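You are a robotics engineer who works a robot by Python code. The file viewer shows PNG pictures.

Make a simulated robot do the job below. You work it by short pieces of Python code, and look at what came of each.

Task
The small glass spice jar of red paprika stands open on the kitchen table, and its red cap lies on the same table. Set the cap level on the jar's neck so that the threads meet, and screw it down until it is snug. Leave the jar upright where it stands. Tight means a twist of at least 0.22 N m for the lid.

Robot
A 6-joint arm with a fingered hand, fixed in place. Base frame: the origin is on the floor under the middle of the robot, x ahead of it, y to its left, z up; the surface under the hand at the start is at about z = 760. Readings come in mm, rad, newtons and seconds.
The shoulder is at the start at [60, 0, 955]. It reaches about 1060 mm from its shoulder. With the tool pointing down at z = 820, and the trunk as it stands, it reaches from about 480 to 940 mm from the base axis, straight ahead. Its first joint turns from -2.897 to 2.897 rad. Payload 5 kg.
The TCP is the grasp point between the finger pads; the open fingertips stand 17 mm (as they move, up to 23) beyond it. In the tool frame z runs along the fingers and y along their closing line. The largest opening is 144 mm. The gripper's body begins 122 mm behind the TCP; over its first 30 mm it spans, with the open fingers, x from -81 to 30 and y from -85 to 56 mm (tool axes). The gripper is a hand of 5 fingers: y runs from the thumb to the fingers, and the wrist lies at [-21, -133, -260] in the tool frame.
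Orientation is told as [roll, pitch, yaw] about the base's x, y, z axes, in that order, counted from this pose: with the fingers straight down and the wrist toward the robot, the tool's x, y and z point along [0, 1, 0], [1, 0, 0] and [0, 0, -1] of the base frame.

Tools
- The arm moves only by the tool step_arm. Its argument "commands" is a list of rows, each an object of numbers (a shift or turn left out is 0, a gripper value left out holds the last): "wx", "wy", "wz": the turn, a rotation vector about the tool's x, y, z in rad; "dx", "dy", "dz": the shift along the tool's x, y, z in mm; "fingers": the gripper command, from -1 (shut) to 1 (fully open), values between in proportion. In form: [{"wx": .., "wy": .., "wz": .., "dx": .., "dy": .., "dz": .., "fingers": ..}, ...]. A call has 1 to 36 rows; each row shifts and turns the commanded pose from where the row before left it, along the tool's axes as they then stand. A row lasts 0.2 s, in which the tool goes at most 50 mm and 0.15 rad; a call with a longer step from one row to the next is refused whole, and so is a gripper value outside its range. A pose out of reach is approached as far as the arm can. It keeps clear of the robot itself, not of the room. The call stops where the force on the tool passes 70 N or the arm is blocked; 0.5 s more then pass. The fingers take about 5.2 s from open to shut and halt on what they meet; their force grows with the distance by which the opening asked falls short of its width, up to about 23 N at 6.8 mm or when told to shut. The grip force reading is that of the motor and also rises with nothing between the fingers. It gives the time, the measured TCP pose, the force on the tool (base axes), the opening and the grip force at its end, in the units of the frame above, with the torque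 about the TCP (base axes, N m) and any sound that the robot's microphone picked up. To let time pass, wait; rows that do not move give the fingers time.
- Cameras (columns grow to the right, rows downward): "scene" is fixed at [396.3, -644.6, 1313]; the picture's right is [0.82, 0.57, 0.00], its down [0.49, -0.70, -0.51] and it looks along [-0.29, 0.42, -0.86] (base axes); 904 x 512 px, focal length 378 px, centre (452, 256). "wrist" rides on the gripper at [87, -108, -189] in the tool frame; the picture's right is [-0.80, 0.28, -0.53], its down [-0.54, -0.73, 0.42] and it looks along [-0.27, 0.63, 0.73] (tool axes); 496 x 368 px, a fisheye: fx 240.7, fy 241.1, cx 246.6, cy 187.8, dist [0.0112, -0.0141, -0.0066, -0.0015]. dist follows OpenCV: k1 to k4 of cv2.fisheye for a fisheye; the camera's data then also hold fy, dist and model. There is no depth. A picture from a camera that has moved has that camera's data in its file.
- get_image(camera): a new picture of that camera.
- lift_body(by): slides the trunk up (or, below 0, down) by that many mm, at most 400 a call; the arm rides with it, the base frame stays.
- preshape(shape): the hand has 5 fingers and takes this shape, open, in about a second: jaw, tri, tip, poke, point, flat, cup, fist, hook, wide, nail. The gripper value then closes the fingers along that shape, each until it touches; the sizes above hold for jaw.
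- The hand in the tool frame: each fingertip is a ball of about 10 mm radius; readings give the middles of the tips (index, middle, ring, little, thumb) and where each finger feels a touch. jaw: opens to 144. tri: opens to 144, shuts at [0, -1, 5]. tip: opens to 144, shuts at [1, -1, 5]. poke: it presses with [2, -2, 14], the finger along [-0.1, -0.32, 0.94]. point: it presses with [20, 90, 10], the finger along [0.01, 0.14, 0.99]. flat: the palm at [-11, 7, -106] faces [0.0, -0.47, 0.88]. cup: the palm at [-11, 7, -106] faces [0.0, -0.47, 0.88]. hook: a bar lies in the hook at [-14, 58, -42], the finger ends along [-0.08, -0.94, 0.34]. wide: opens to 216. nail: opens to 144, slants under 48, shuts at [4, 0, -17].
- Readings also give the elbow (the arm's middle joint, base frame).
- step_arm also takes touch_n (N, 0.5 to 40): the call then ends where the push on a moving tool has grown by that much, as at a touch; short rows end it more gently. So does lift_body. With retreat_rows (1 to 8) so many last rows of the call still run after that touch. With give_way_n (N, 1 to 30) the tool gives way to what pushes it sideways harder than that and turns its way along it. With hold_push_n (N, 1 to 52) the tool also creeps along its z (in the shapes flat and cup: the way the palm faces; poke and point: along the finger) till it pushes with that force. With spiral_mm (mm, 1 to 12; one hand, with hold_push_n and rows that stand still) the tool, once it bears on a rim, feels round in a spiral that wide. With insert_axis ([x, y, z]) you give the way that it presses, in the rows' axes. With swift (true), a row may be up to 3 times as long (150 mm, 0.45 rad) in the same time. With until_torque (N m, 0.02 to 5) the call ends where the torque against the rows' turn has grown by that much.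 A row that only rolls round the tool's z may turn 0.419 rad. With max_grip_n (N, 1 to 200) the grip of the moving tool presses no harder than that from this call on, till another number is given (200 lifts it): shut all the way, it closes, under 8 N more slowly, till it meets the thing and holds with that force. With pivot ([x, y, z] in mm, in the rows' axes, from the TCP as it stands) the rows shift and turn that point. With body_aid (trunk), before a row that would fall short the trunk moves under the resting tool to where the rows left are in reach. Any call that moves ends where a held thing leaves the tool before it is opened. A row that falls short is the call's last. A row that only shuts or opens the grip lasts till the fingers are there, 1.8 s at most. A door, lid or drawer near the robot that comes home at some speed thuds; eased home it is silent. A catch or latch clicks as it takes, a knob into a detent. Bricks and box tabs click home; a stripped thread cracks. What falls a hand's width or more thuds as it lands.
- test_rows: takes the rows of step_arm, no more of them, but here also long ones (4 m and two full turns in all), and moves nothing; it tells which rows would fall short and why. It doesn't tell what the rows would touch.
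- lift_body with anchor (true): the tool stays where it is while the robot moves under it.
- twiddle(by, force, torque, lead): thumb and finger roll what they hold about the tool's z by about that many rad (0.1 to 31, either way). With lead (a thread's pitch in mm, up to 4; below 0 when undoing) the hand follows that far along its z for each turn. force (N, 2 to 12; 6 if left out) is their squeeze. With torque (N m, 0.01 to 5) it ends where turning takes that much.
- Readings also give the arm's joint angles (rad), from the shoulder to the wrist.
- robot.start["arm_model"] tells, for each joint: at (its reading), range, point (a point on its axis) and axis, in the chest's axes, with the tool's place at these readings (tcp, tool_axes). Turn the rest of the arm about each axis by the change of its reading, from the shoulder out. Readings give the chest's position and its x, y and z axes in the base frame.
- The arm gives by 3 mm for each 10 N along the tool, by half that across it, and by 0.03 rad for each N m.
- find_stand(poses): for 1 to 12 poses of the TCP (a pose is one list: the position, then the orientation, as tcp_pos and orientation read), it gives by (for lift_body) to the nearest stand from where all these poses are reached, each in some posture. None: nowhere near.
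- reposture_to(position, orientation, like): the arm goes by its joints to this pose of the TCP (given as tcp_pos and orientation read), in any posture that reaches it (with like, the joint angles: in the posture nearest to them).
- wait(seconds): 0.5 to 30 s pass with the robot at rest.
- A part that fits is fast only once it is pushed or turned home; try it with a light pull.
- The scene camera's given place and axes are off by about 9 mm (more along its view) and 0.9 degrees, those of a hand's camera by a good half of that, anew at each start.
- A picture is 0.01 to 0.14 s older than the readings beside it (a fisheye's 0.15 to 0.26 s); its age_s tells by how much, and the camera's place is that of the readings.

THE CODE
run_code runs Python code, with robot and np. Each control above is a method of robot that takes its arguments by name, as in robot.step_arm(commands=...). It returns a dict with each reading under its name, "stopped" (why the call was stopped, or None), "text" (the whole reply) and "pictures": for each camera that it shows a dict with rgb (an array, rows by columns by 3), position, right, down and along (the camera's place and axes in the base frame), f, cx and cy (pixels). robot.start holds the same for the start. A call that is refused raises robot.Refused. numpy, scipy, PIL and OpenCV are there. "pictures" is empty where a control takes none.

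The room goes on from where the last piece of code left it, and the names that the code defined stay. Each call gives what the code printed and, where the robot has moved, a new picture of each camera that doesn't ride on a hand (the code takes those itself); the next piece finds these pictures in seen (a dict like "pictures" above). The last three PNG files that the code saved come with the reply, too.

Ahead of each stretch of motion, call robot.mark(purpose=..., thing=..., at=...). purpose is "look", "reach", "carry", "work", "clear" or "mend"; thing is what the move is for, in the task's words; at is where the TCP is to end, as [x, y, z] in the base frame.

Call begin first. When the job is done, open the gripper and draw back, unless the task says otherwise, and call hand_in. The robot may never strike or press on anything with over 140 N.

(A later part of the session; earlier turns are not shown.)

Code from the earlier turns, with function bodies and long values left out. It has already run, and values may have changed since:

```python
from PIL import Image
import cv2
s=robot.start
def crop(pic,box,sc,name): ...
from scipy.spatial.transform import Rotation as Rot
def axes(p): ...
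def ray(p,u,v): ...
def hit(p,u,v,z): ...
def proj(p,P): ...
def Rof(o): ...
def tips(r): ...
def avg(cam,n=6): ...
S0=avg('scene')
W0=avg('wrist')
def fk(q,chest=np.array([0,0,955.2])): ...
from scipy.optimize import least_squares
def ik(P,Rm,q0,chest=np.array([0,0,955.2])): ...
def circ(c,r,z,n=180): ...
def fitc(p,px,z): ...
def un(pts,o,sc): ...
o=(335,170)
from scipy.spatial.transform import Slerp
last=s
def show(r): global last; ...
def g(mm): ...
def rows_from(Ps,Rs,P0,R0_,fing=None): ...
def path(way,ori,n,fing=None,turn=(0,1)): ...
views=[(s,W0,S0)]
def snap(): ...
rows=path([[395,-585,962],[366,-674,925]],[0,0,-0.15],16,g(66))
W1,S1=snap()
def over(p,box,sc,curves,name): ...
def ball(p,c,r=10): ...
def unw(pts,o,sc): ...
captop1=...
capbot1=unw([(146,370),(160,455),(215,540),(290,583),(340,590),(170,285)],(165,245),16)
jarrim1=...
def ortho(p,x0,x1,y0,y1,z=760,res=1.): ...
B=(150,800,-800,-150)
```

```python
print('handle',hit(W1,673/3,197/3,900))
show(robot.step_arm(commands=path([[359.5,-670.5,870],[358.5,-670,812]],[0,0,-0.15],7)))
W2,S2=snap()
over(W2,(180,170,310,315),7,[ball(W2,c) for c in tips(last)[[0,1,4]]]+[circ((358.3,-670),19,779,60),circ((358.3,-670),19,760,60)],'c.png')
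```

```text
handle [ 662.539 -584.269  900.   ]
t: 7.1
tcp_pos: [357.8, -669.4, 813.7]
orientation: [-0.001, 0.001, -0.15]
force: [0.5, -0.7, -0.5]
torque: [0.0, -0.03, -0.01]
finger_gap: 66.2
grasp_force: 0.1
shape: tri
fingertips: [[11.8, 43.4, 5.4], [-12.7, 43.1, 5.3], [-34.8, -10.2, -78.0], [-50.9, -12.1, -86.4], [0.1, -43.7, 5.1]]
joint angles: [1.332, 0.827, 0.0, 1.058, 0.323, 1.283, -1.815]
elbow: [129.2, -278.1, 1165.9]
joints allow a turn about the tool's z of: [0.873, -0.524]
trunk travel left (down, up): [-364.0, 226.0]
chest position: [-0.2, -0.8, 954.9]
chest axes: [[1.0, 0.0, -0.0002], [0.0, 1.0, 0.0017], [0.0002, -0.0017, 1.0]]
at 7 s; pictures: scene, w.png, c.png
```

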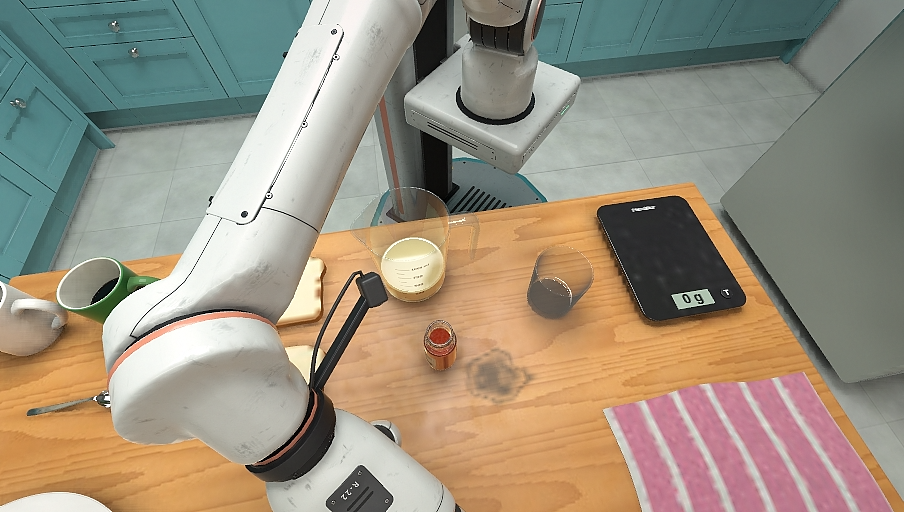

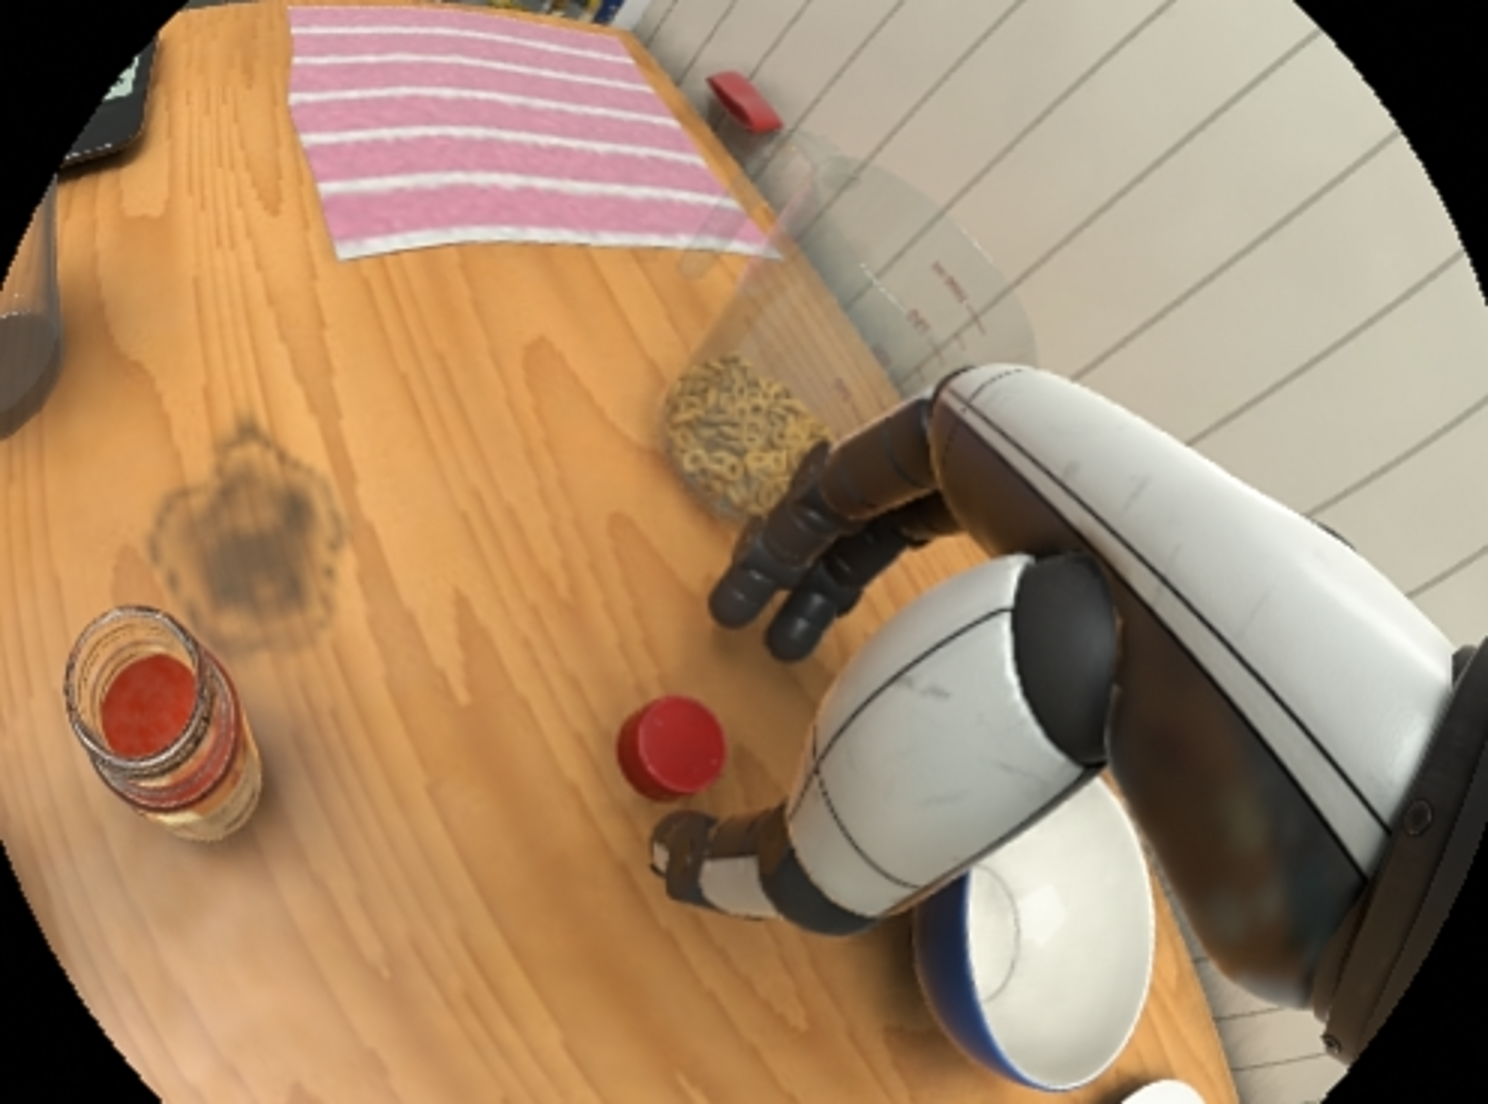

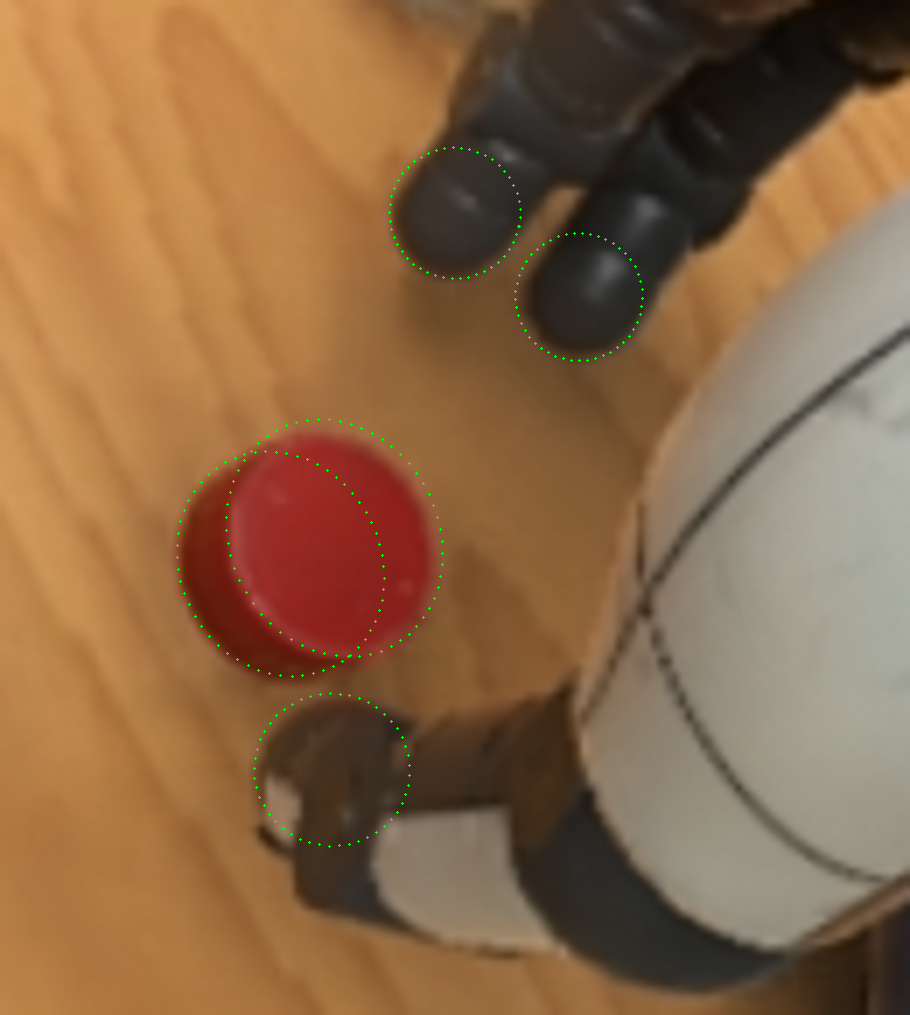

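```python
crop(W2,(195,222,251,278),16,'a.png')
crop(W2,(12,192,102,288),11,'b.png')
def hp(im):
    x=im.astype('f4')[...,:2].mean(2);x=np.log(x+10);return cv2.GaussianBlur(x,(0,0),1.0)-cv2.GaussianBlur(x,(0,0),7)
def woodmask(im):
    h=cv2.cvtColor(im,cv2.COLOR_RGB2HSV);return (h[...,0]>9)&(h[...,0]<20)&(h[...,2]>70)&(h[...,1]>50)
def matches(pa,pb,B=(50,750,-900,-200),n=22,sr=12,thr=.6):
    a,b=ortho(pa,*B),ortho(pb,*B);ha,hb=hp(a),hp(b);ma,mb=woodmask(a),woodmask(b);out=[]
    for y in range(n+sr+5,a.shape[0]-n-sr-5,20):
        for x in range(n+sr+5,a.shape[1]-n-sr-5,20):
            if ma[y-n-5:y+n+5,x-n-5:x+n+5].mean()<.995 or mb[y-n-8:y+n+8,x-n-8:x+n+8].mean()<.995: continue
            m=cv2.matchTemplate(hb[y-n-sr:y+n+sr+1,x-n-sr:x+n+sr+1],ha[y-n:y+n+1,x-n:x+n+1],cv2.TM_CCOEFF_NORMED)
            j,i=np.unravel_index(m.argmax(),m.shape)
            if m.max()<thr or min(i,j)<1 or max(i,j)>2*sr-1: continue
            gr=np.array([m[j,i+1]-m[j,i-1],m[j+1,i]-m[j-1,i]])/2
            hxy=(m[j+1,i+1]+m[j-1,i-1]-m[j+1,i-1]-m[j-1,i+1])/4
            H=-np.array([[m[j,i+1]+m[j,i-1]-2*m[j,i],hxy],[hxy,m[j+1,i]+m[j-1,i]-2*m[j,i]]])
            if np.linalg.eigvalsh(H)[0]<.025: continue
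            d=np.linalg.solve(H,gr)+[i-sr,j-sr]
            Pa=[B[0]+x,B[3]-y,760];Pb=[B[0]+x+d[0],B[3]-y-d[1],760]
            out.append((proj(pa,np.array(Pa,float))[0],proj(pb,np.array(Pb))[0],Pa,d))
    return out
M={}
pics={'S':S0,'W0':W0,'W1':W1,'W2':W2}
for a,b in [('S','W0'),('S','W1'),('S','W2'),('W0','W1'),('W1','W2'),('W0','W2')]:
    M[a,b]=matches(pics[a],pics[b]);d=np.array([m[3] for m in M[a,b]]);print(a,b,len(d),np.median(d,0) if len(d) else '',d.std(0) if len(d) else '')
```

```text
S W0 20 [-7.016 -3.138] [0.835 0.855]
S W1 77 [-7.323 -5.377] [1.224 1.022]
S W2 54 [-9.089 -4.09 ] [1.401 1.513]
W0 W1 22 [-1.871 -1.73 ] [0.481 1.224]
W1 W2 86 [-1.865  2.081] [2.593 1.345]
W0 W2 21 [-5.348  2.029] [1.315 2.507]
at 7 s; pictures: a.png, b.png
```

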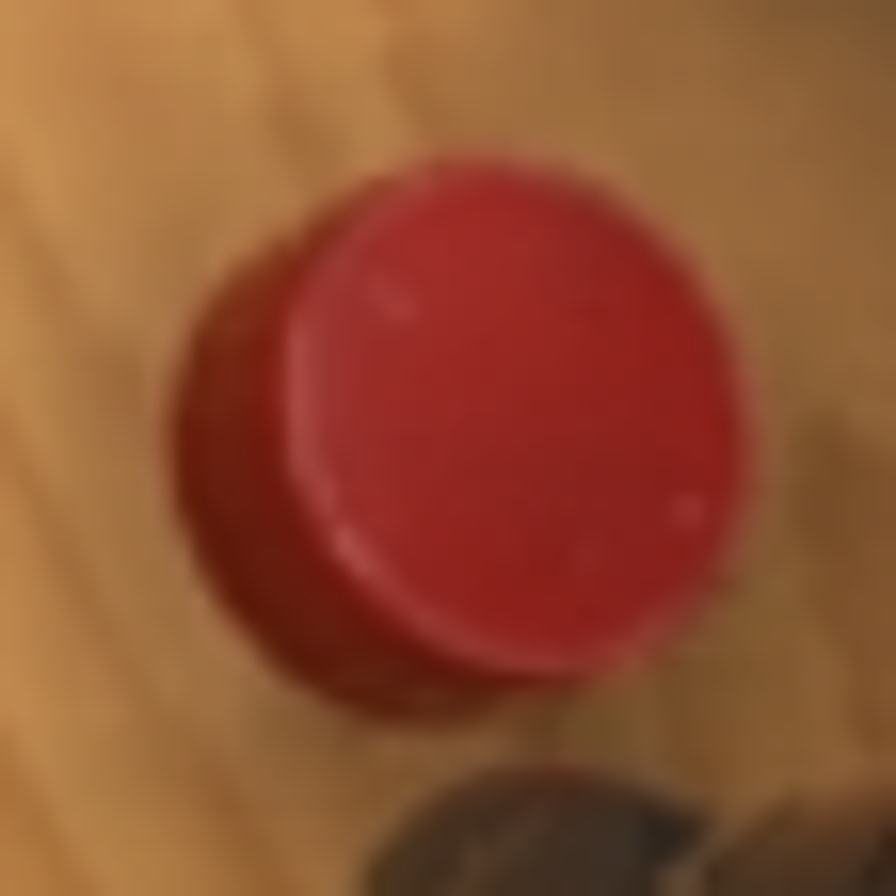

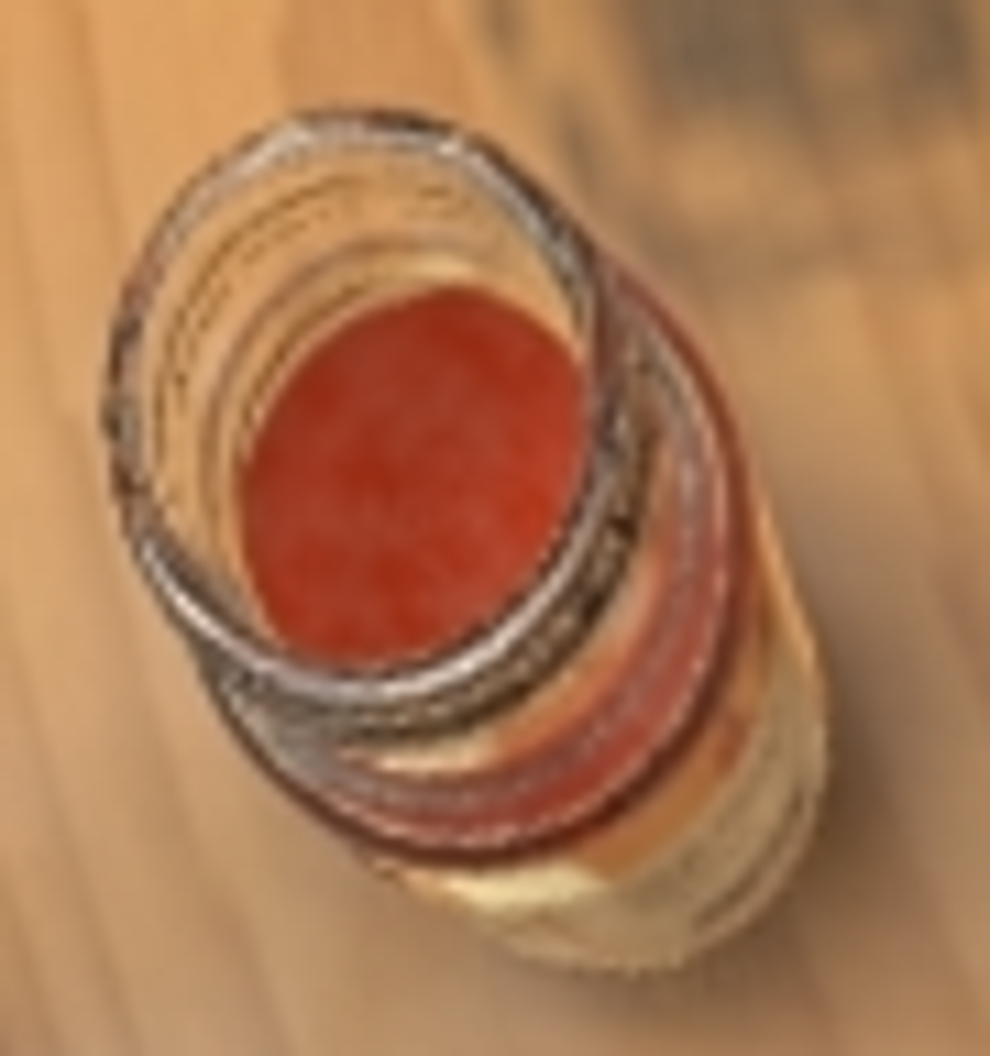

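```python
captop2=unw([(480,155),(600,182),(700,270),(752,400),(750,500),(715,595),(640,662),(550,678),(440,640),(340,550),(287,440),(290,300),(370,195)],(195,222),16)
capbot2=unw([(168,440),(185,550),(250,650),(340,715),(420,730),(195,310)],(195,222),16)
jarrim2=unw([(360,107),(470,135),(570,225),(612,350),(610,470),(560,590),(470,670),(370,700),(260,675),(165,600),(112,490),(103,390),(140,270),(230,160)],(12,192),11)
jarbase2=unw([(828,750),(800,855),(730,940),(640,973),(550,955)],(12,192),11)
jarrimS=un([(395,150),(480,180),(535,270),(490,370),(395,405),(300,370),(258,280),(300,190)],(400,305),10)
jarbaseS=un([(280,590),(330,638),(400,657),(480,640),(535,595)],(400,305),10)
def corr(p,x):
    q=dict(p);A=axes(p);q['position']=np.array(p['position'])+A.T@x[:3];A2=(A.T@Rot.from_rotvec(x[3:6]/1000).as_matrix()).T
    q['right'],q['down'],q['along']=A2;return q
def rays(p,px):
    px=np.array(px,float)
    if p.get('model')=='fisheye':
        x=(px[:,0]-p['cx'])/p['f'];y=(px[:,1]-p['cy'])/p['fy'];td=np.hypot(x,y);t=td;k=p['dist']
        for i in range(12): t=td/(1+k[0]*t**2+k[1]*t**4+k[2]*t**6+k[3]*t**8)
        d=np.c_[x/td*np.sin(t),y/td*np.sin(t),np.cos(t)]
    else: d=np.c_[(px[:,0]-p['cx'])/p['f'],(px[:,1]-p['cy'])/p['f'],np.ones(len(px))]
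    return d@axes(p)
def hits(p,px,z):
    d=rays(p,px);o=np.array(p['position']);return o+d*((z-o[2])/d[:,2])[:,None]
circs=[('W1',captop1,'ct'),('W1',capbot1,'cb'),('W2',captop2,'ct'),('W2',capbot2,'cb'),('W1',jarrim1,'jr'),('W2',jarrim2,'jr'),('S',jarrimS,'jr'),('S',jarbaseS,'jb'),('W2',jarbase2,'jb')]
tipobs=[('W1',tips(views[1][0])[[0,1,4]],np.array(unw([(325,355),(449,433),(197,910)],(200,150),7)))]
def cams(x):
    C={};i=0
    for k,p in pics.items():
        if k=='S': C[k]=corr(p,x[:6])
        else: C[k]=corr(p,x[6:12]+x[22+6*i:28+6*i]);i+=1
    return C
def res(x):
    C=cams(x);zt=x[12];r=[x[:6]/[6,6,10,10,10,10],x[6:12]/[3,3,5,5,5,5],[(zt-760)/8],x[22:]/np.tile([.4,.4,.4,1.2,1.2,1.2],len(pics)-1)]
    for (a,b),m in M.items():
        if m: r.append((hits(C[a],[k[0] for k in m],zt)-hits(C[b],[k[1] for k in m],zt))[:,:2].ravel()/.7)
    G={'ct':(x[13:15],x[15],zt+x[16]),'cb':(x[13:15],x[15],zt),'jr':(x[17:19],x[19],zt+x[20]),'jb':(x[17:19],x[21],zt+3)}
    for k,px,n in circs:
        c,rad,z=G[n];r.append((np.linalg.norm(hits(C[k],px,z)[:,:2]-c,axis=1)-rad)/.5)
    for k,P,px in tipobs: r.append((proj(C[k],P)-px).ravel()/.6)
    return np.concatenate(r)
def solve():
    global X,C
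    x0=np.r_[np.zeros(12),760,358,-670,19,18,286,-516,17,95,23,np.zeros(6*(len(pics)-1))]
    o=least_squares(res,x0,loss='soft_l1');X=o.x;C=cams(X);sd=np.sqrt(np.diag(np.linalg.inv(o.jac.T@o.jac)))
    print('rms',np.sqrt(np.mean(o.fun**2)));
    for n,sl in [('scene',slice(0,6)),('wrist',slice(6,12)),('table',slice(12,13)),('cap',slice(13,17)),('jar',slice(17,22))]: print(n,X[sl],sd[sl])
    print(X[22:].reshape(-1,6))
solve()
for v in views:
    R=Rof(v[0]['orientation']);print(R.T@(v[1]['position']-v[0]['tcp_pos']),R.T@v[1]['along'])
```

```text
rms 1.1562389944226914
scene [-4.882 -4.298 11.47   1.493  5.355 -5.405] [1.49  2.578 1.435 3.47  3.17  2.843]
wrist [ 1.842 -0.56   1.326 -2.996 -7.837  4.92 ] [0.823 1.499 2.159 2.028 2.917 2.877]
table [760.641] [2.44]
cap [ 358.028 -668.586   18.396   19.807] [1.098 1.263 0.179 0.761]
jar [ 287.091 -517.622   16.418   99.231   21.899] [1.081 1.171 0.16  1.166 0.328]
[[ -0.179   0.018   0.023  -0.462  -0.073   0.346]
 [ -0.238   0.887   0.284   3.355   1.951  -1.277]
 [  2.63   -2.063  -0.313  -1.195 -10.646   0.948]]
[  86.724 -107.326 -190.487] [-0.268  0.627  0.732]
[  86.43  -108.955 -189.178] [-0.265  0.628  0.731]
[  85.416 -108.296 -189.677] [-0.266  0.628  0.731]
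at 7 s; pictures: none, as the robot has not moved
```

```python
def cams(x):
    C={};i=0;e=x[-8:]
    for k,p in pics.items():
        if k=='S':
            C[k]=corr(p,x[:6]);C[k]['f']=p['f']*(1+e[5]/1000);C[k]['cx']=p['cx']+e[6];C[k]['cy']=p['cy']+e[7]
        else:
            C[k]=wc(p,x,x[22+6*i:28+6*i]);i+=1
    return C
def wc(p,x=None,ex=0):
    if x is None: x=X
    e=x[-8:];q=corr(p,x[6:12]+ex);q['f']=p['f']*(1+e[0]/1000);q['fy']=p['fy']*(1+e[0]/1000);q['cx']=p['cx']+e[1];q['cy']=p['cy']+e[2];q['dist']=p['dist']+[e[3]/1000,e[4]/1000,0,0];return q
PS=[.4,.4,.4,1.2,1.2,1.2];IS=[15,3,3,15,10,5,1,1]
def res(x):
    C=cams(x);zt=x[12];r=[x[:6]/[6,6,10,10,10,10],x[6:12]/[3,3,5,5,5,5],[(zt-760)/8],x[22:-8]/np.tile(PS,len(pics)-1),x[-8:]/IS]
    for (a,b),m in M.items():
        if m: r.append((hits(C[a],[k[0] for k in m],zt)-hits(C[b],[k[1] for k in m],zt))[:,:2].ravel()/.7)
    G={'ct':(x[13:15],x[15],zt+x[16]),'cb':(x[13:15],x[15],zt),'jr':(x[17:19],x[19],zt+x[20]),'jb':(x[17:19],x[21],zt+3)}
    for k,px,n in circs:
        c,rad,z=G[n];r.append((np.linalg.norm(hits(C[k],px,z)[:,:2]-c,axis=1)-rad)/.5)
    for k,P,px in tipobs: r.append((proj(C[k],P)-px).ravel()/.8)
    return np.concatenate(r)
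def solve():
    global X,C
    x0=np.r_[np.zeros(12),760,358,-670,19,18,286,-516,17,95,23,np.zeros(6*(len(pics)-1)+8)]
    o=least_squares(res,x0,loss='soft_l1');X=o.x;C=cams(X);sd=np.sqrt(np.diag(np.linalg.inv(o.jac.T@o.jac)))
    print('rms',np.sqrt(np.mean(o.fun**2)),o.cost);
    for n,sl in [('scene',slice(0,6)),('wrist',slice(6,12)),('table',slice(12,13)),('cap',slice(13,17)),('jar',slice(17,22)),('intr',slice(-8,None))]: print(n,X[sl],sd[sl])
    print(X[22:-8].reshape(-1,6))
solve()
for v in views: print(fk(v[0]['joint angles'],np.zeros(3))[0]@np.array(v[0]['chest axes'])+v[0]['chest position'],v[0]['tcp_pos'])
```

```text
rms 1.128570428052985 205.49145226656753
scene [-2.607 -3.499 11.451  1.488  3.196 -1.19 ] [1.758 2.809 2.843 3.969 3.514 3.195]
wrist [ 1.988 -0.394 -0.491 -7.581 -5.446  5.709] [1.015 1.405 2.557 4.175 4.373 3.113]
table [760.624] [2.615]
cap [ 358.764 -668.903   18.341   19.638] [1.272 1.382 0.179 0.746]
jar [ 287.768 -517.314   16.509   97.612   22.387] [1.278 1.303 0.154 1.294 0.373]
intr [12.367  0.167  0.988 -7.508  1.844  0.585  0.001 -0.138] [3.876 0.996 0.928 5.649 4.028 4.445 0.87  0.924]
[[ -0.101   0.037  -0.044  -2.552   0.788   0.492]
 [ -0.362   0.723   0.092   3.391   0.335  -1.483]
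 [  2.64   -2.239  -0.049  -0.294 -11.676   0.851]]
[ 495.897 -361.707  980.558] [496.1, -363.3, 978.3]
[ 366.082 -672.405  926.052] [366.5, -673.0, 924.5]
[ 357.456 -668.339  815.489] [357.8, -669.4, 813.7]
at 7 s; pictures: none, as the robot has not moved
```

```python
r=robot.get_image(camera='wrist');print(r['text'])
W2b=avg('wrist',5)
print(W2b['position'],W2['position'],W2b['along'],W2['along'],W2b['age_s'])
m=matches(W2,W2b);d=np.array([k[3] for k in m]);print(np.median(d,0),d.std(0))
import itertools
im=ortho(W1,50,750,-900,-200).copy();im2=im.copy()
for I,key in((im,('W1','W2')),(im2,('S','W1'))):
  for k in M[key]:
    x,y=k[2][0]-50,-200-k[2][1];d=k[3]-(0 if key[0]=='W1' else np.array([-7.3,-5.4]));cv2.arrowedLine(I,(x,y),(int(x+6*d[0]),int(y+6*d[1])),(0,0,255),1)
Image.fromarray(np.hstack([im,im2])).save('a.png')
```

```text
taken
[ 263.7 -568.6 1003.4] [ 263.7 -568.6 1003.4] [ 0.581 -0.357 -0.732] [ 0.581 -0.357 -0.732] 0.217
[-0.004  0.003] [0.027 0.024]
at 7 s; pictures: a.png
```

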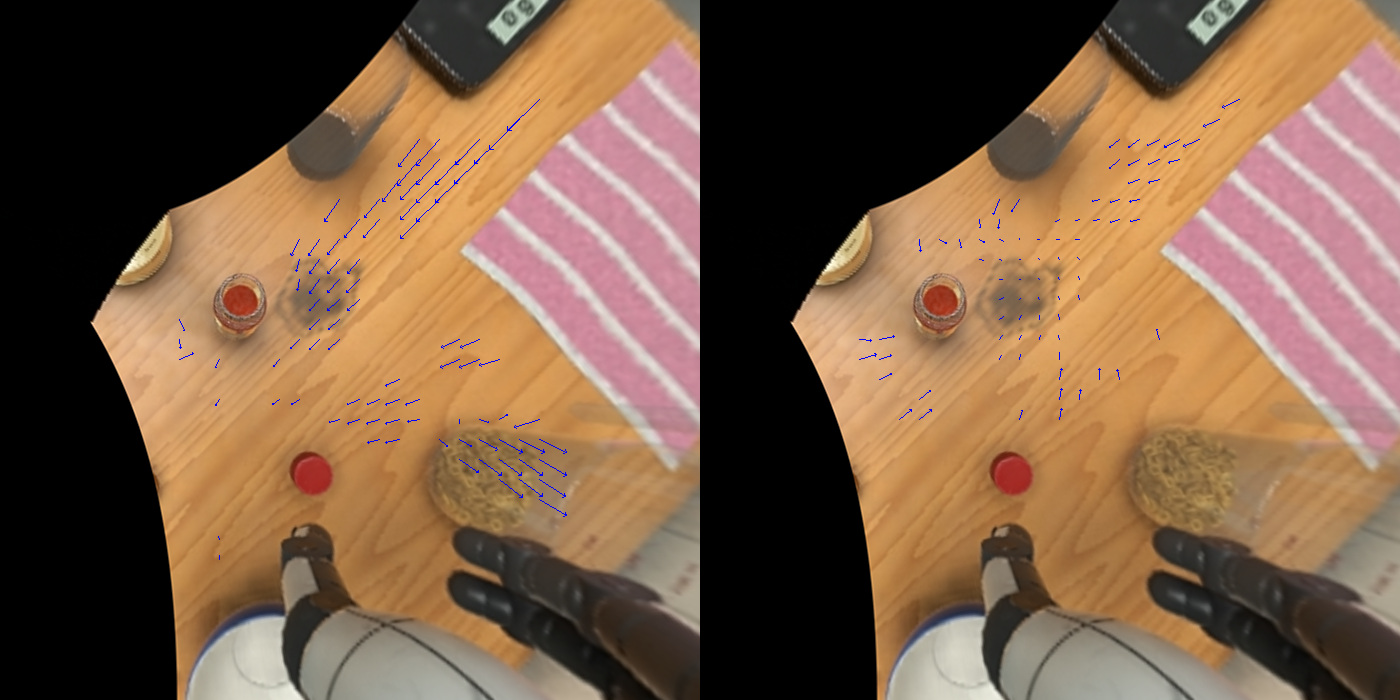

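```python
def clean(m): return [k for k in m if np.hypot(k[2][0]-560,k[2][1]+680)>110 and np.hypot(k[2][0]-288,k[2][1]+510)>60]
for k in M: M[k]=clean(M[k])
solve()
IS=[.5,.3,.3,.5,.5,.5,.3,.3]
solve()
```

```text
rms 0.5565596886912237 70.803407757136
scene [-2.487 -5.268  9.542 -2.768  6.356 -1.276] [1.872 2.886 2.897 3.793 3.473 2.941]
wrist [ 0.765 -0.599  0.901 -3.608 -1.644  6.426] [0.849 1.371 2.722 3.777 3.55  2.643]
table [758.026] [2.765]
cap [ 359.474 -669.937   18.558   19.843] [1.417 1.492 0.161 0.685]
jar [ 288.013 -516.604   16.583   98.049   22.752] [1.331 1.318 0.148 1.194 0.405]
intr [ 3.101  0.256  0.972  0.062 -1.984  2.038  0.788  0.051] [3.554 0.876 0.837 5.255 3.775 4.707 1.088 0.911]
[[-0.334 -0.014  0.032 -0.367 -0.289  1.106]
 [ 0.031  0.989  0.714 -0.296  0.667 -0.945]
 [ 0.298 -0.923 -1.091  0.511 -0.414  0.158]]
rms 0.5716411545003207 73.0570855582671
scene [-3.568 -5.996 10.621 -2.853  5.99  -1.95 ] [1.5   2.902 1.5   3.298 2.925 2.616]
wrist [ 1.022 -0.884  1.578 -1.076 -3.455  6.988] [0.807 1.338 2.683 2.246 2.538 2.411]
table [758.662] [2.731]
cap [ 358.95  -669.519   18.535   19.903] [1.383 1.466 0.16  0.691]
jar [ 287.723 -516.739   16.503   98.715   22.479] [1.327 1.324 0.136 1.088 0.327]
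intr [ 0.007  0.064  0.158 -0.151 -0.253  0.027  0.107 -0.001] [0.488 0.282 0.322 0.484 0.5   0.5   0.319 0.295]
[[-0.312 -0.026  0.059 -0.117 -0.325  0.567]
 [ 0.038  1.031  0.641 -0.361  0.695 -0.665]
 [ 0.273 -0.854 -1.595  0.426 -0.487  0.314]]
at 7 s; pictures: none, as the robot has not moved
```

```python
robot.mark(purpose='reach',thing='red cap',at=[358,-669.5,777])
rows=[dict(dz=d,fingers=g(52)) for d in (8,11,9,5.5,2.5)]+[dict(),dict(fingers=-1),dict(),dict()]
show(robot.step_arm(commands=rows))
W3,S3=snap()
over(wc(W3),(180,170,310,315),7,[ball(W3,c) for c in tips(last)[[0,1,4]]]+[circ(X[13:15],X[15],X[12]+X[16],60),circ(X[13:15],X[15],X[12],60)],'c.png')
```

```text
t: 10.3
tcp_pos: [358.1, -670.1, 777.2]
orientation: [-0.001, 0.001, -0.15]
force: [0.2, -1.0, 0.7]
mean force: [-0.48, 0.14, 1.59]
torque: [0.01, 0.01, 0.0]
finger_gap: 29.1
grasp_force: 22.8
shape: tri
fingertips: [[12.4, 24.6, 5.7], [-12.8, 25.7, 5.4], [-35.1, -8.7, -89.4], [-52.4, -8.8, -97.6], [0.0, -26.3, 4.4]]
touch: [[9.8, 19.4, 5.0], [-8.8, 20.2, 4.8], -, -, [-1.3, -18.6, 3.5]]
joint angles: [1.332, 0.864, 0.0, 1.087, 0.367, 1.22, -1.843]
elbow: [128.7, -285.8, 1153.3]
joints allow a turn about the tool's z of: [0.873, -0.524]
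trunk travel left (down, up): [-364.0, 226.0]
chest position: [-0.2, -0.8, 954.9]
chest axes: [[1.0, 0.0, -0.0002], [0.0, 1.0, 0.0016], [0.0002, -0.0016, 1.0]]
at 10 s; pictures: scene, w.png, c.png
```

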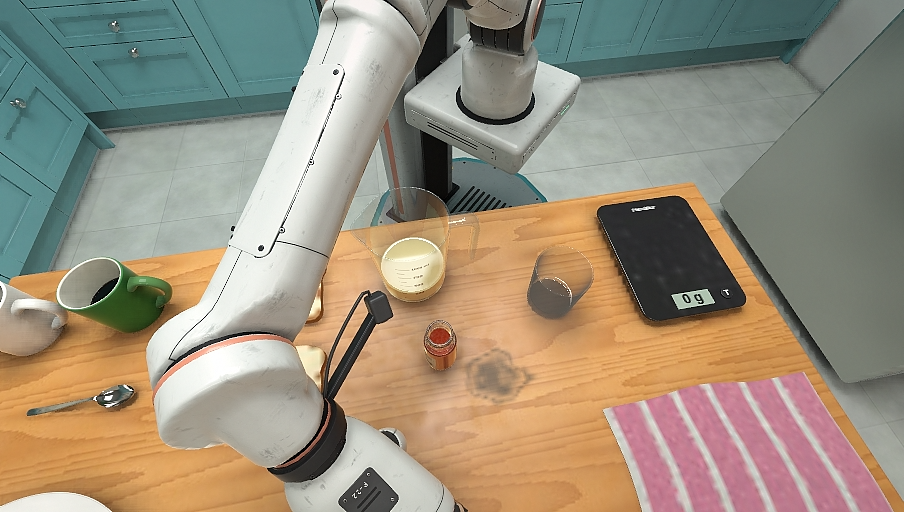

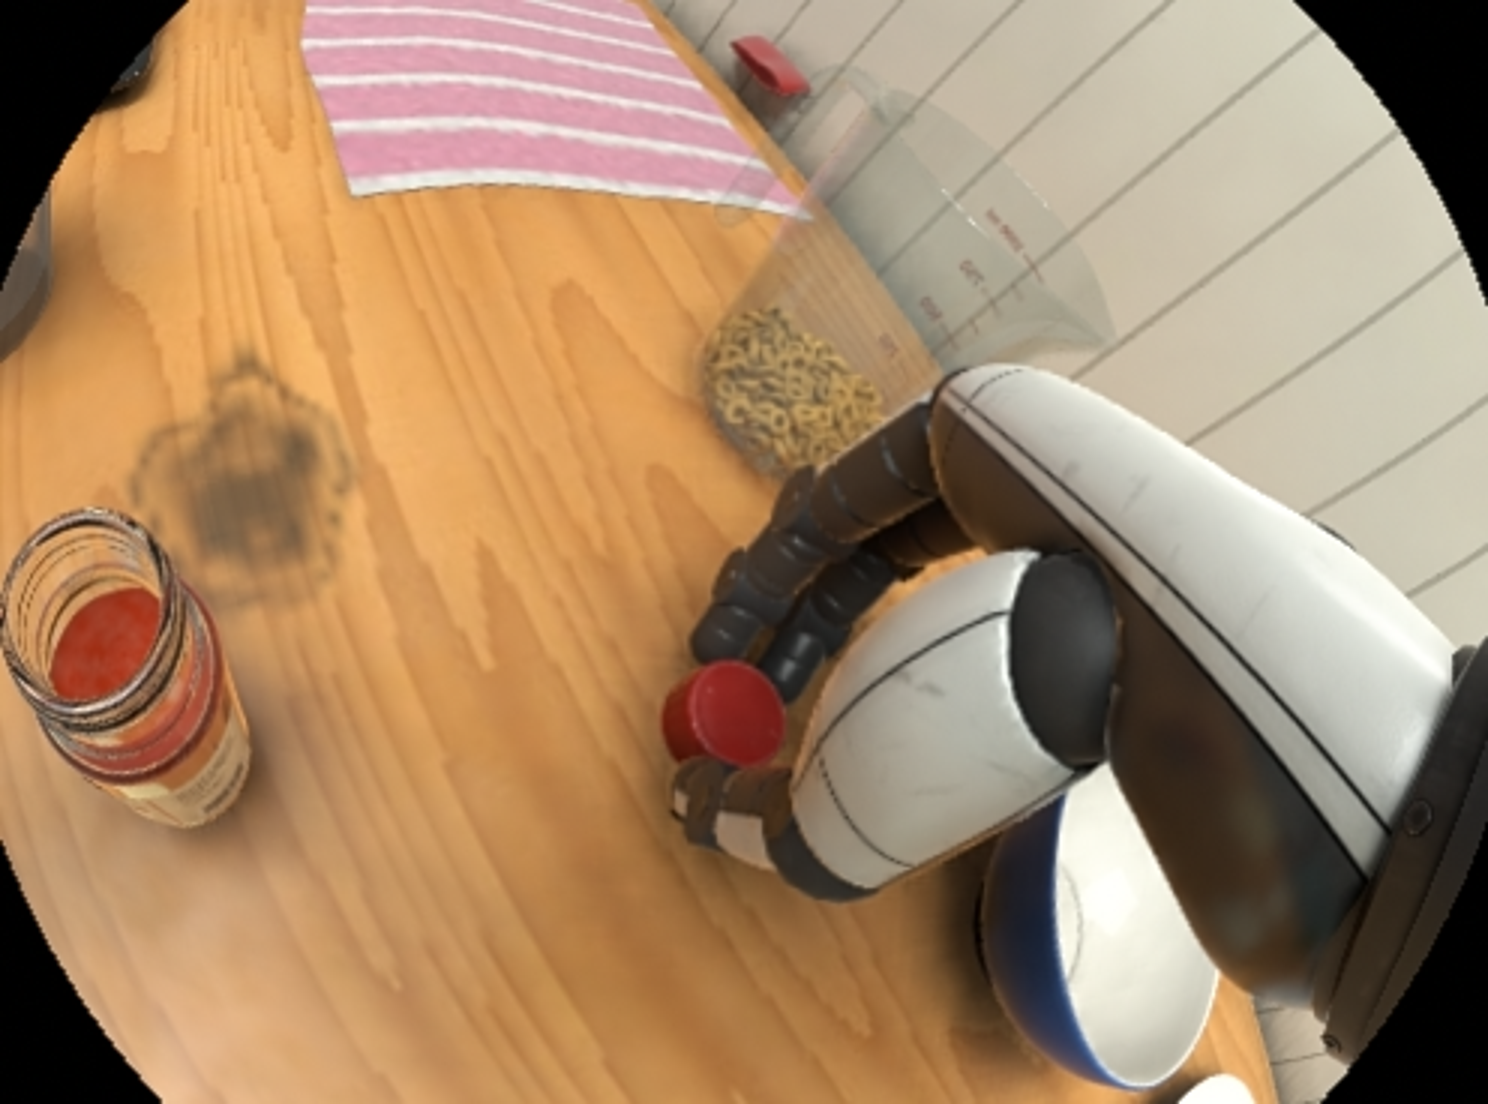

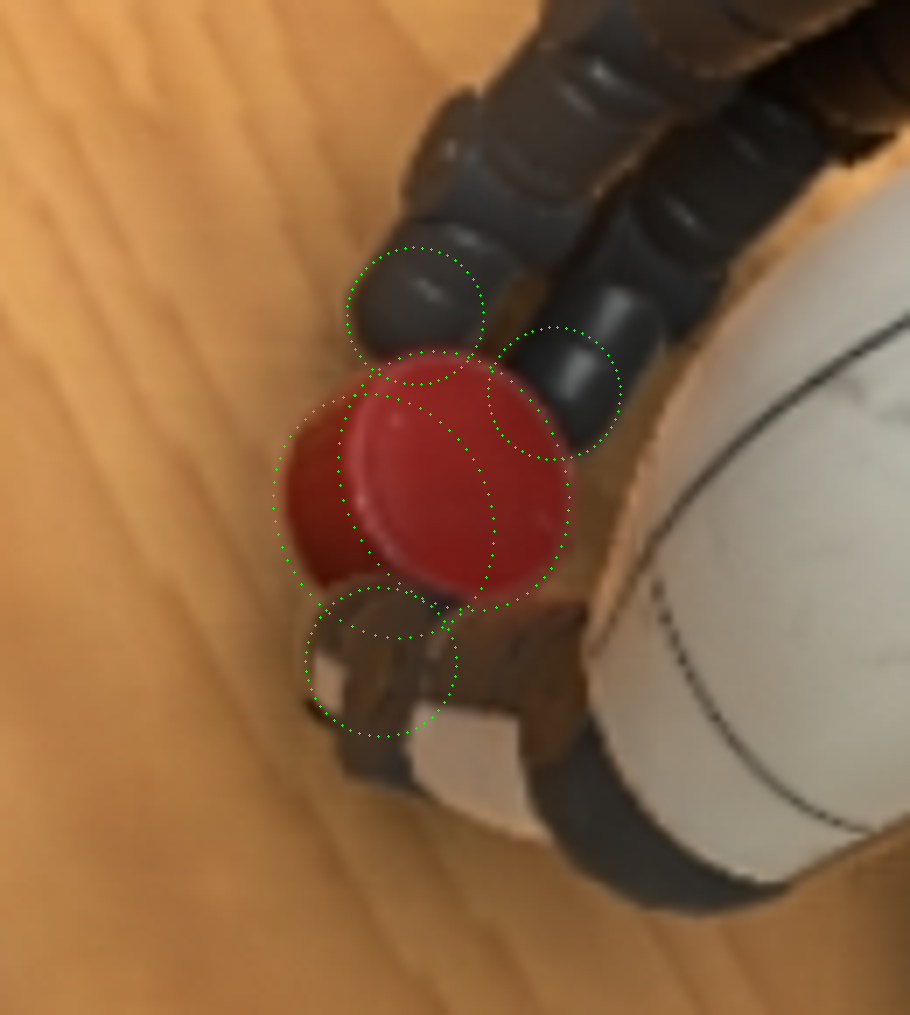

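```python
def addview(name,p,others):
    pics[name]=p
    for a in others:
        M[a,name]=clean(matches(pics[a],p,sr=16));print(a,len(M[a,name]))
addview('W3',W3,['S','W1','W2']);solve()
over(C['W3'],(0,160,100,285),9,[circ(X[17:19],X[19],X[12]+X[20],60),circ(X[17:19],X[21],X[12]+3,60)],'a.png')
Sc=C['S']
print('jug base',fitc(Sc,un([(245,565),(300,635),(390,660),(480,630),(548,530)],o,5),X[12]+1))
for z in (900,910,920): print('jug rim',z,fitc(Sc,un([(370,86),(480,115),(560,205),(575,280),(520,390),(430,437),(330,453),(240,432),(275,100)],o,5),z),hit(Sc,335+715/5,170+240/5,z-10))
def capc(r):
    P=np.array(r['fingertips'])[[0,1,4]];x=np.linalg.solve(np.c_[2*P[:,:2],np.ones(3)],(P[:,:2]**2).sum(1));return x[:2],np.sqrt(x[2]+x[0]**2+x[1]**2)
print(capc(last))
rows=path([[352,-657,830],[322,-592,900],[287,-517,900]],[0,0,0.7],16,turn=(.15,1))
print(robot.test_rows(commands=rows+[dict(dz=35)]+[dict(wz=.2)]*15)['text'])
```

```text
S 66
W1 56
W2 61
rms 0.550457579935897 104.4018406791568
scene [-3.515 -6.752 10.894 -4.109  5.538 -2.034] [1.395 2.831 1.352 3.171 2.735 2.118]
wrist [ 0.499 -0.315  1.486 -0.324 -1.989  6.295] [0.815 0.897 2.596 1.808 2.213 2.147]
table [759.293] [2.411]
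cap [ 358.862 -669.419   18.523   19.814] [1.268 1.385 0.15  0.683]
jar [ 287.609 -516.786   16.473   98.543   22.495] [1.266 1.281 0.126 1.03  0.31 ]
intr [ 0.007  0.042  0.15  -0.137 -0.187  0.038  0.096  0.01 ] [0.483 0.271 0.314 0.469 0.451 0.501 0.312 0.295]
[[-0.226  0.061  0.08  -0.214 -0.436  0.588]
 [ 0.254  0.566  0.349 -0.36   0.33  -0.374]
 [ 0.767 -1.398 -1.772  0.355 -1.349  0.88 ]
 [-0.876 -0.008  0.059  0.198  1.298 -0.781]]
jug base [ 172.405 -432.978   50.424    0.305]
jug rim 900 [ 170.84  -430.706   59.201    0.752] [ 242.61  -363.734  890.   ]
jug rim 910 [ 176.148 -435.78    57.747    0.734] [ 246.07  -370.292  900.   ]
jug rim 920 [ 181.455 -440.854   56.293    0.715] [ 249.529 -376.85   910.   ]
(array([-1.256,  0.966]), np.float64(27.29520091415379))
every row is in reach
fingertips at the last pose, as now bent (base frame): [[280.0, -545.0, 859.0], [261.0, -527.0, 859.0], [267.0, -487.0, 955.0], [254.0, -476.0, 963.0], [304.0, -498.0, 861.0]]
at 10 s; pictures: scene, a.png
```

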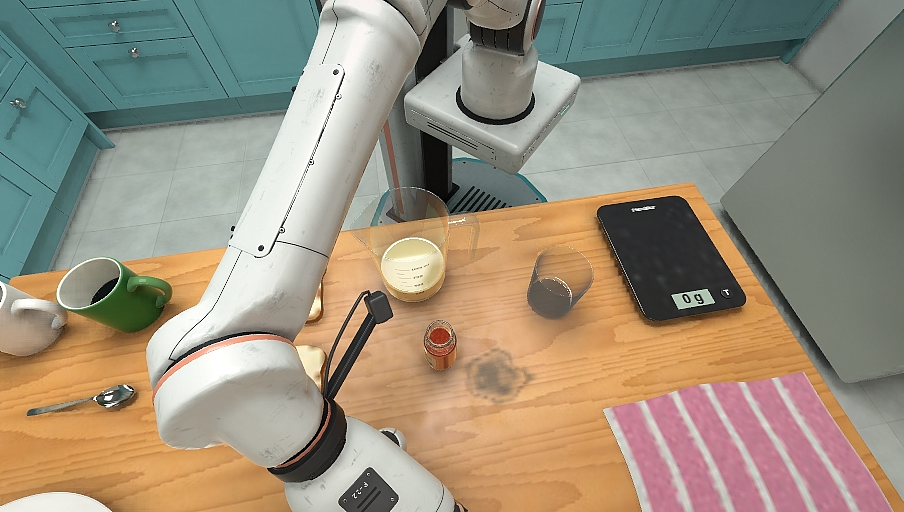

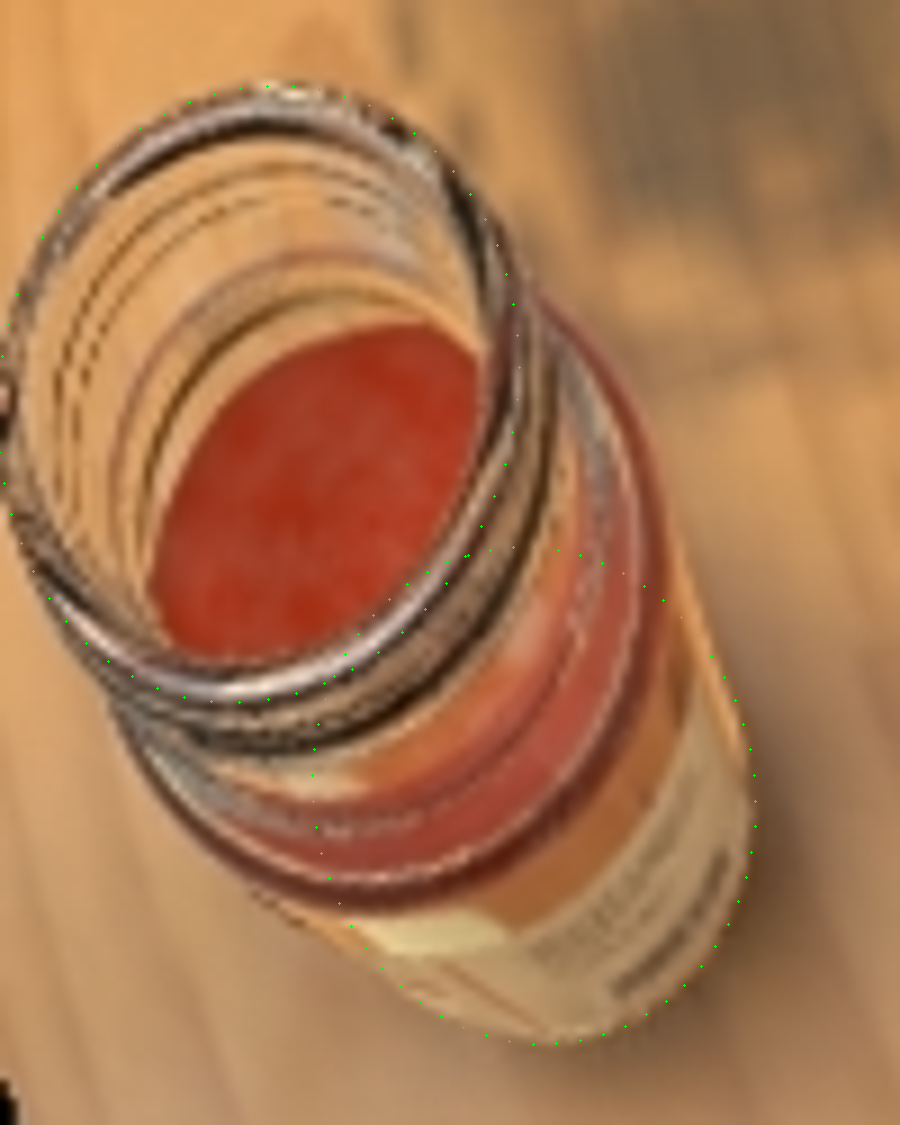

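```python
J=X[17:19].copy();cc=capc(last)[0]
T=np.r_[J,905]-Rof([0,0,.7])@np.r_[cc,0];print(T)
robot.mark(purpose='carry',thing='red cap',at=[float(T[0]),float(T[1]),868])
show(robot.step_arm(commands=path([[354,-661,825],[325,-597,898],T],[0,0,0.7],15,turn=(.15,1))+[dict()]))
W4,S4=snap()
addview('W4',W4,['S','W1','W2','W3']);solve()
def capcurves(r,zs=(-2,18),c=None):
    R=Rof(r['orientation']);c=capc(r)[0] if c is None else c
    return [np.array(r['tcp_pos'])+circ(c,18.5,z,60)@R.T for z in zs]
over(C['W4'],(175,195,285,295),9,[circ(X[17:19],X[19],X[12]+X[20],60),circ(X[17:19],X[21],X[12]+3,60)]+capcurves(last),'a.png')
```

```text
[ 286.061 -516.448  905.   ]
t: 13.7
tcp_pos: [285.7, -516.0, 904.8]
orientation: [-0.001, 0.0, 0.696]
force: [0.1, -0.6, 0.2]
torque: [-0.01, 0.01, 0.0]
finger_gap: 29.3
grasp_force: 23.6
shape: tri
fingertips: [[12.1, 25.3, 4.8], [-12.8, 24.2, 5.1], [-35.8, -5.6, -92.7], [-52.2, -7.1, -99.9], [1.3, -25.7, 4.0]]
touch: [[8.7, 19.8, 5.6], [-10.1, 18.5, 5.1], -, -, [-0.1, -18.1, 4.7]]
joint angles: [1.353, 0.572, 0.0, 1.25, -0.099, 2.007, -2.768]
elbow: [107.4, -223.7, 1230.7]
joints allow a turn about the tool's z of: [1.745, -0.175]
trunk travel left (down, up): [-364.0, 226.0]
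chest position: [-0.3, -0.4, 954.9]
chest axes: [[1.0, 0.0, -0.0001], [0.0, 1.0, 0.0013], [0.0001, -0.0013, 1.0]]
S 21
W1 7
W2 3
W3 1
rms 0.6028691157707087 127.56414673333269
scene [-4.668 -9.668 10.482 -4.67   7.143 -2.353] [1.221 1.983 1.175 2.705 2.346 2.149]
wrist [ 0.507 -0.699 -1.586 -0.315 -0.874  7.151] [0.81  0.8   1.525 1.79  2.169 2.132]
table [761.821] [1.562]
cap [ 357.415 -667.987   18.51    19.778] [0.766 0.811 0.15  0.681]
jar [ 286.265 -515.462   16.455   98.458   22.478] [0.859 0.818 0.125 1.016 0.317]
intr [-0.03   0.086  0.17  -0.16  -0.187  0.048  0.146  0.03 ] [0.484 0.278 0.318 0.474 0.448 0.502 0.336 0.295]
[[-0.332  0.032  0.138  0.136 -0.872  0.392]
 [ 0.047  0.609  0.477 -0.323 -0.269 -0.726]
 [ 0.585 -1.454 -1.676  0.316 -1.914  0.52 ]
 [-1.108 -0.049  0.123  0.305  0.973 -1.145]
 [ 0.351  0.057 -0.195 -0.477  6.381  1.166]]
at 14 s; pictures: scene, w.png, a.png
```

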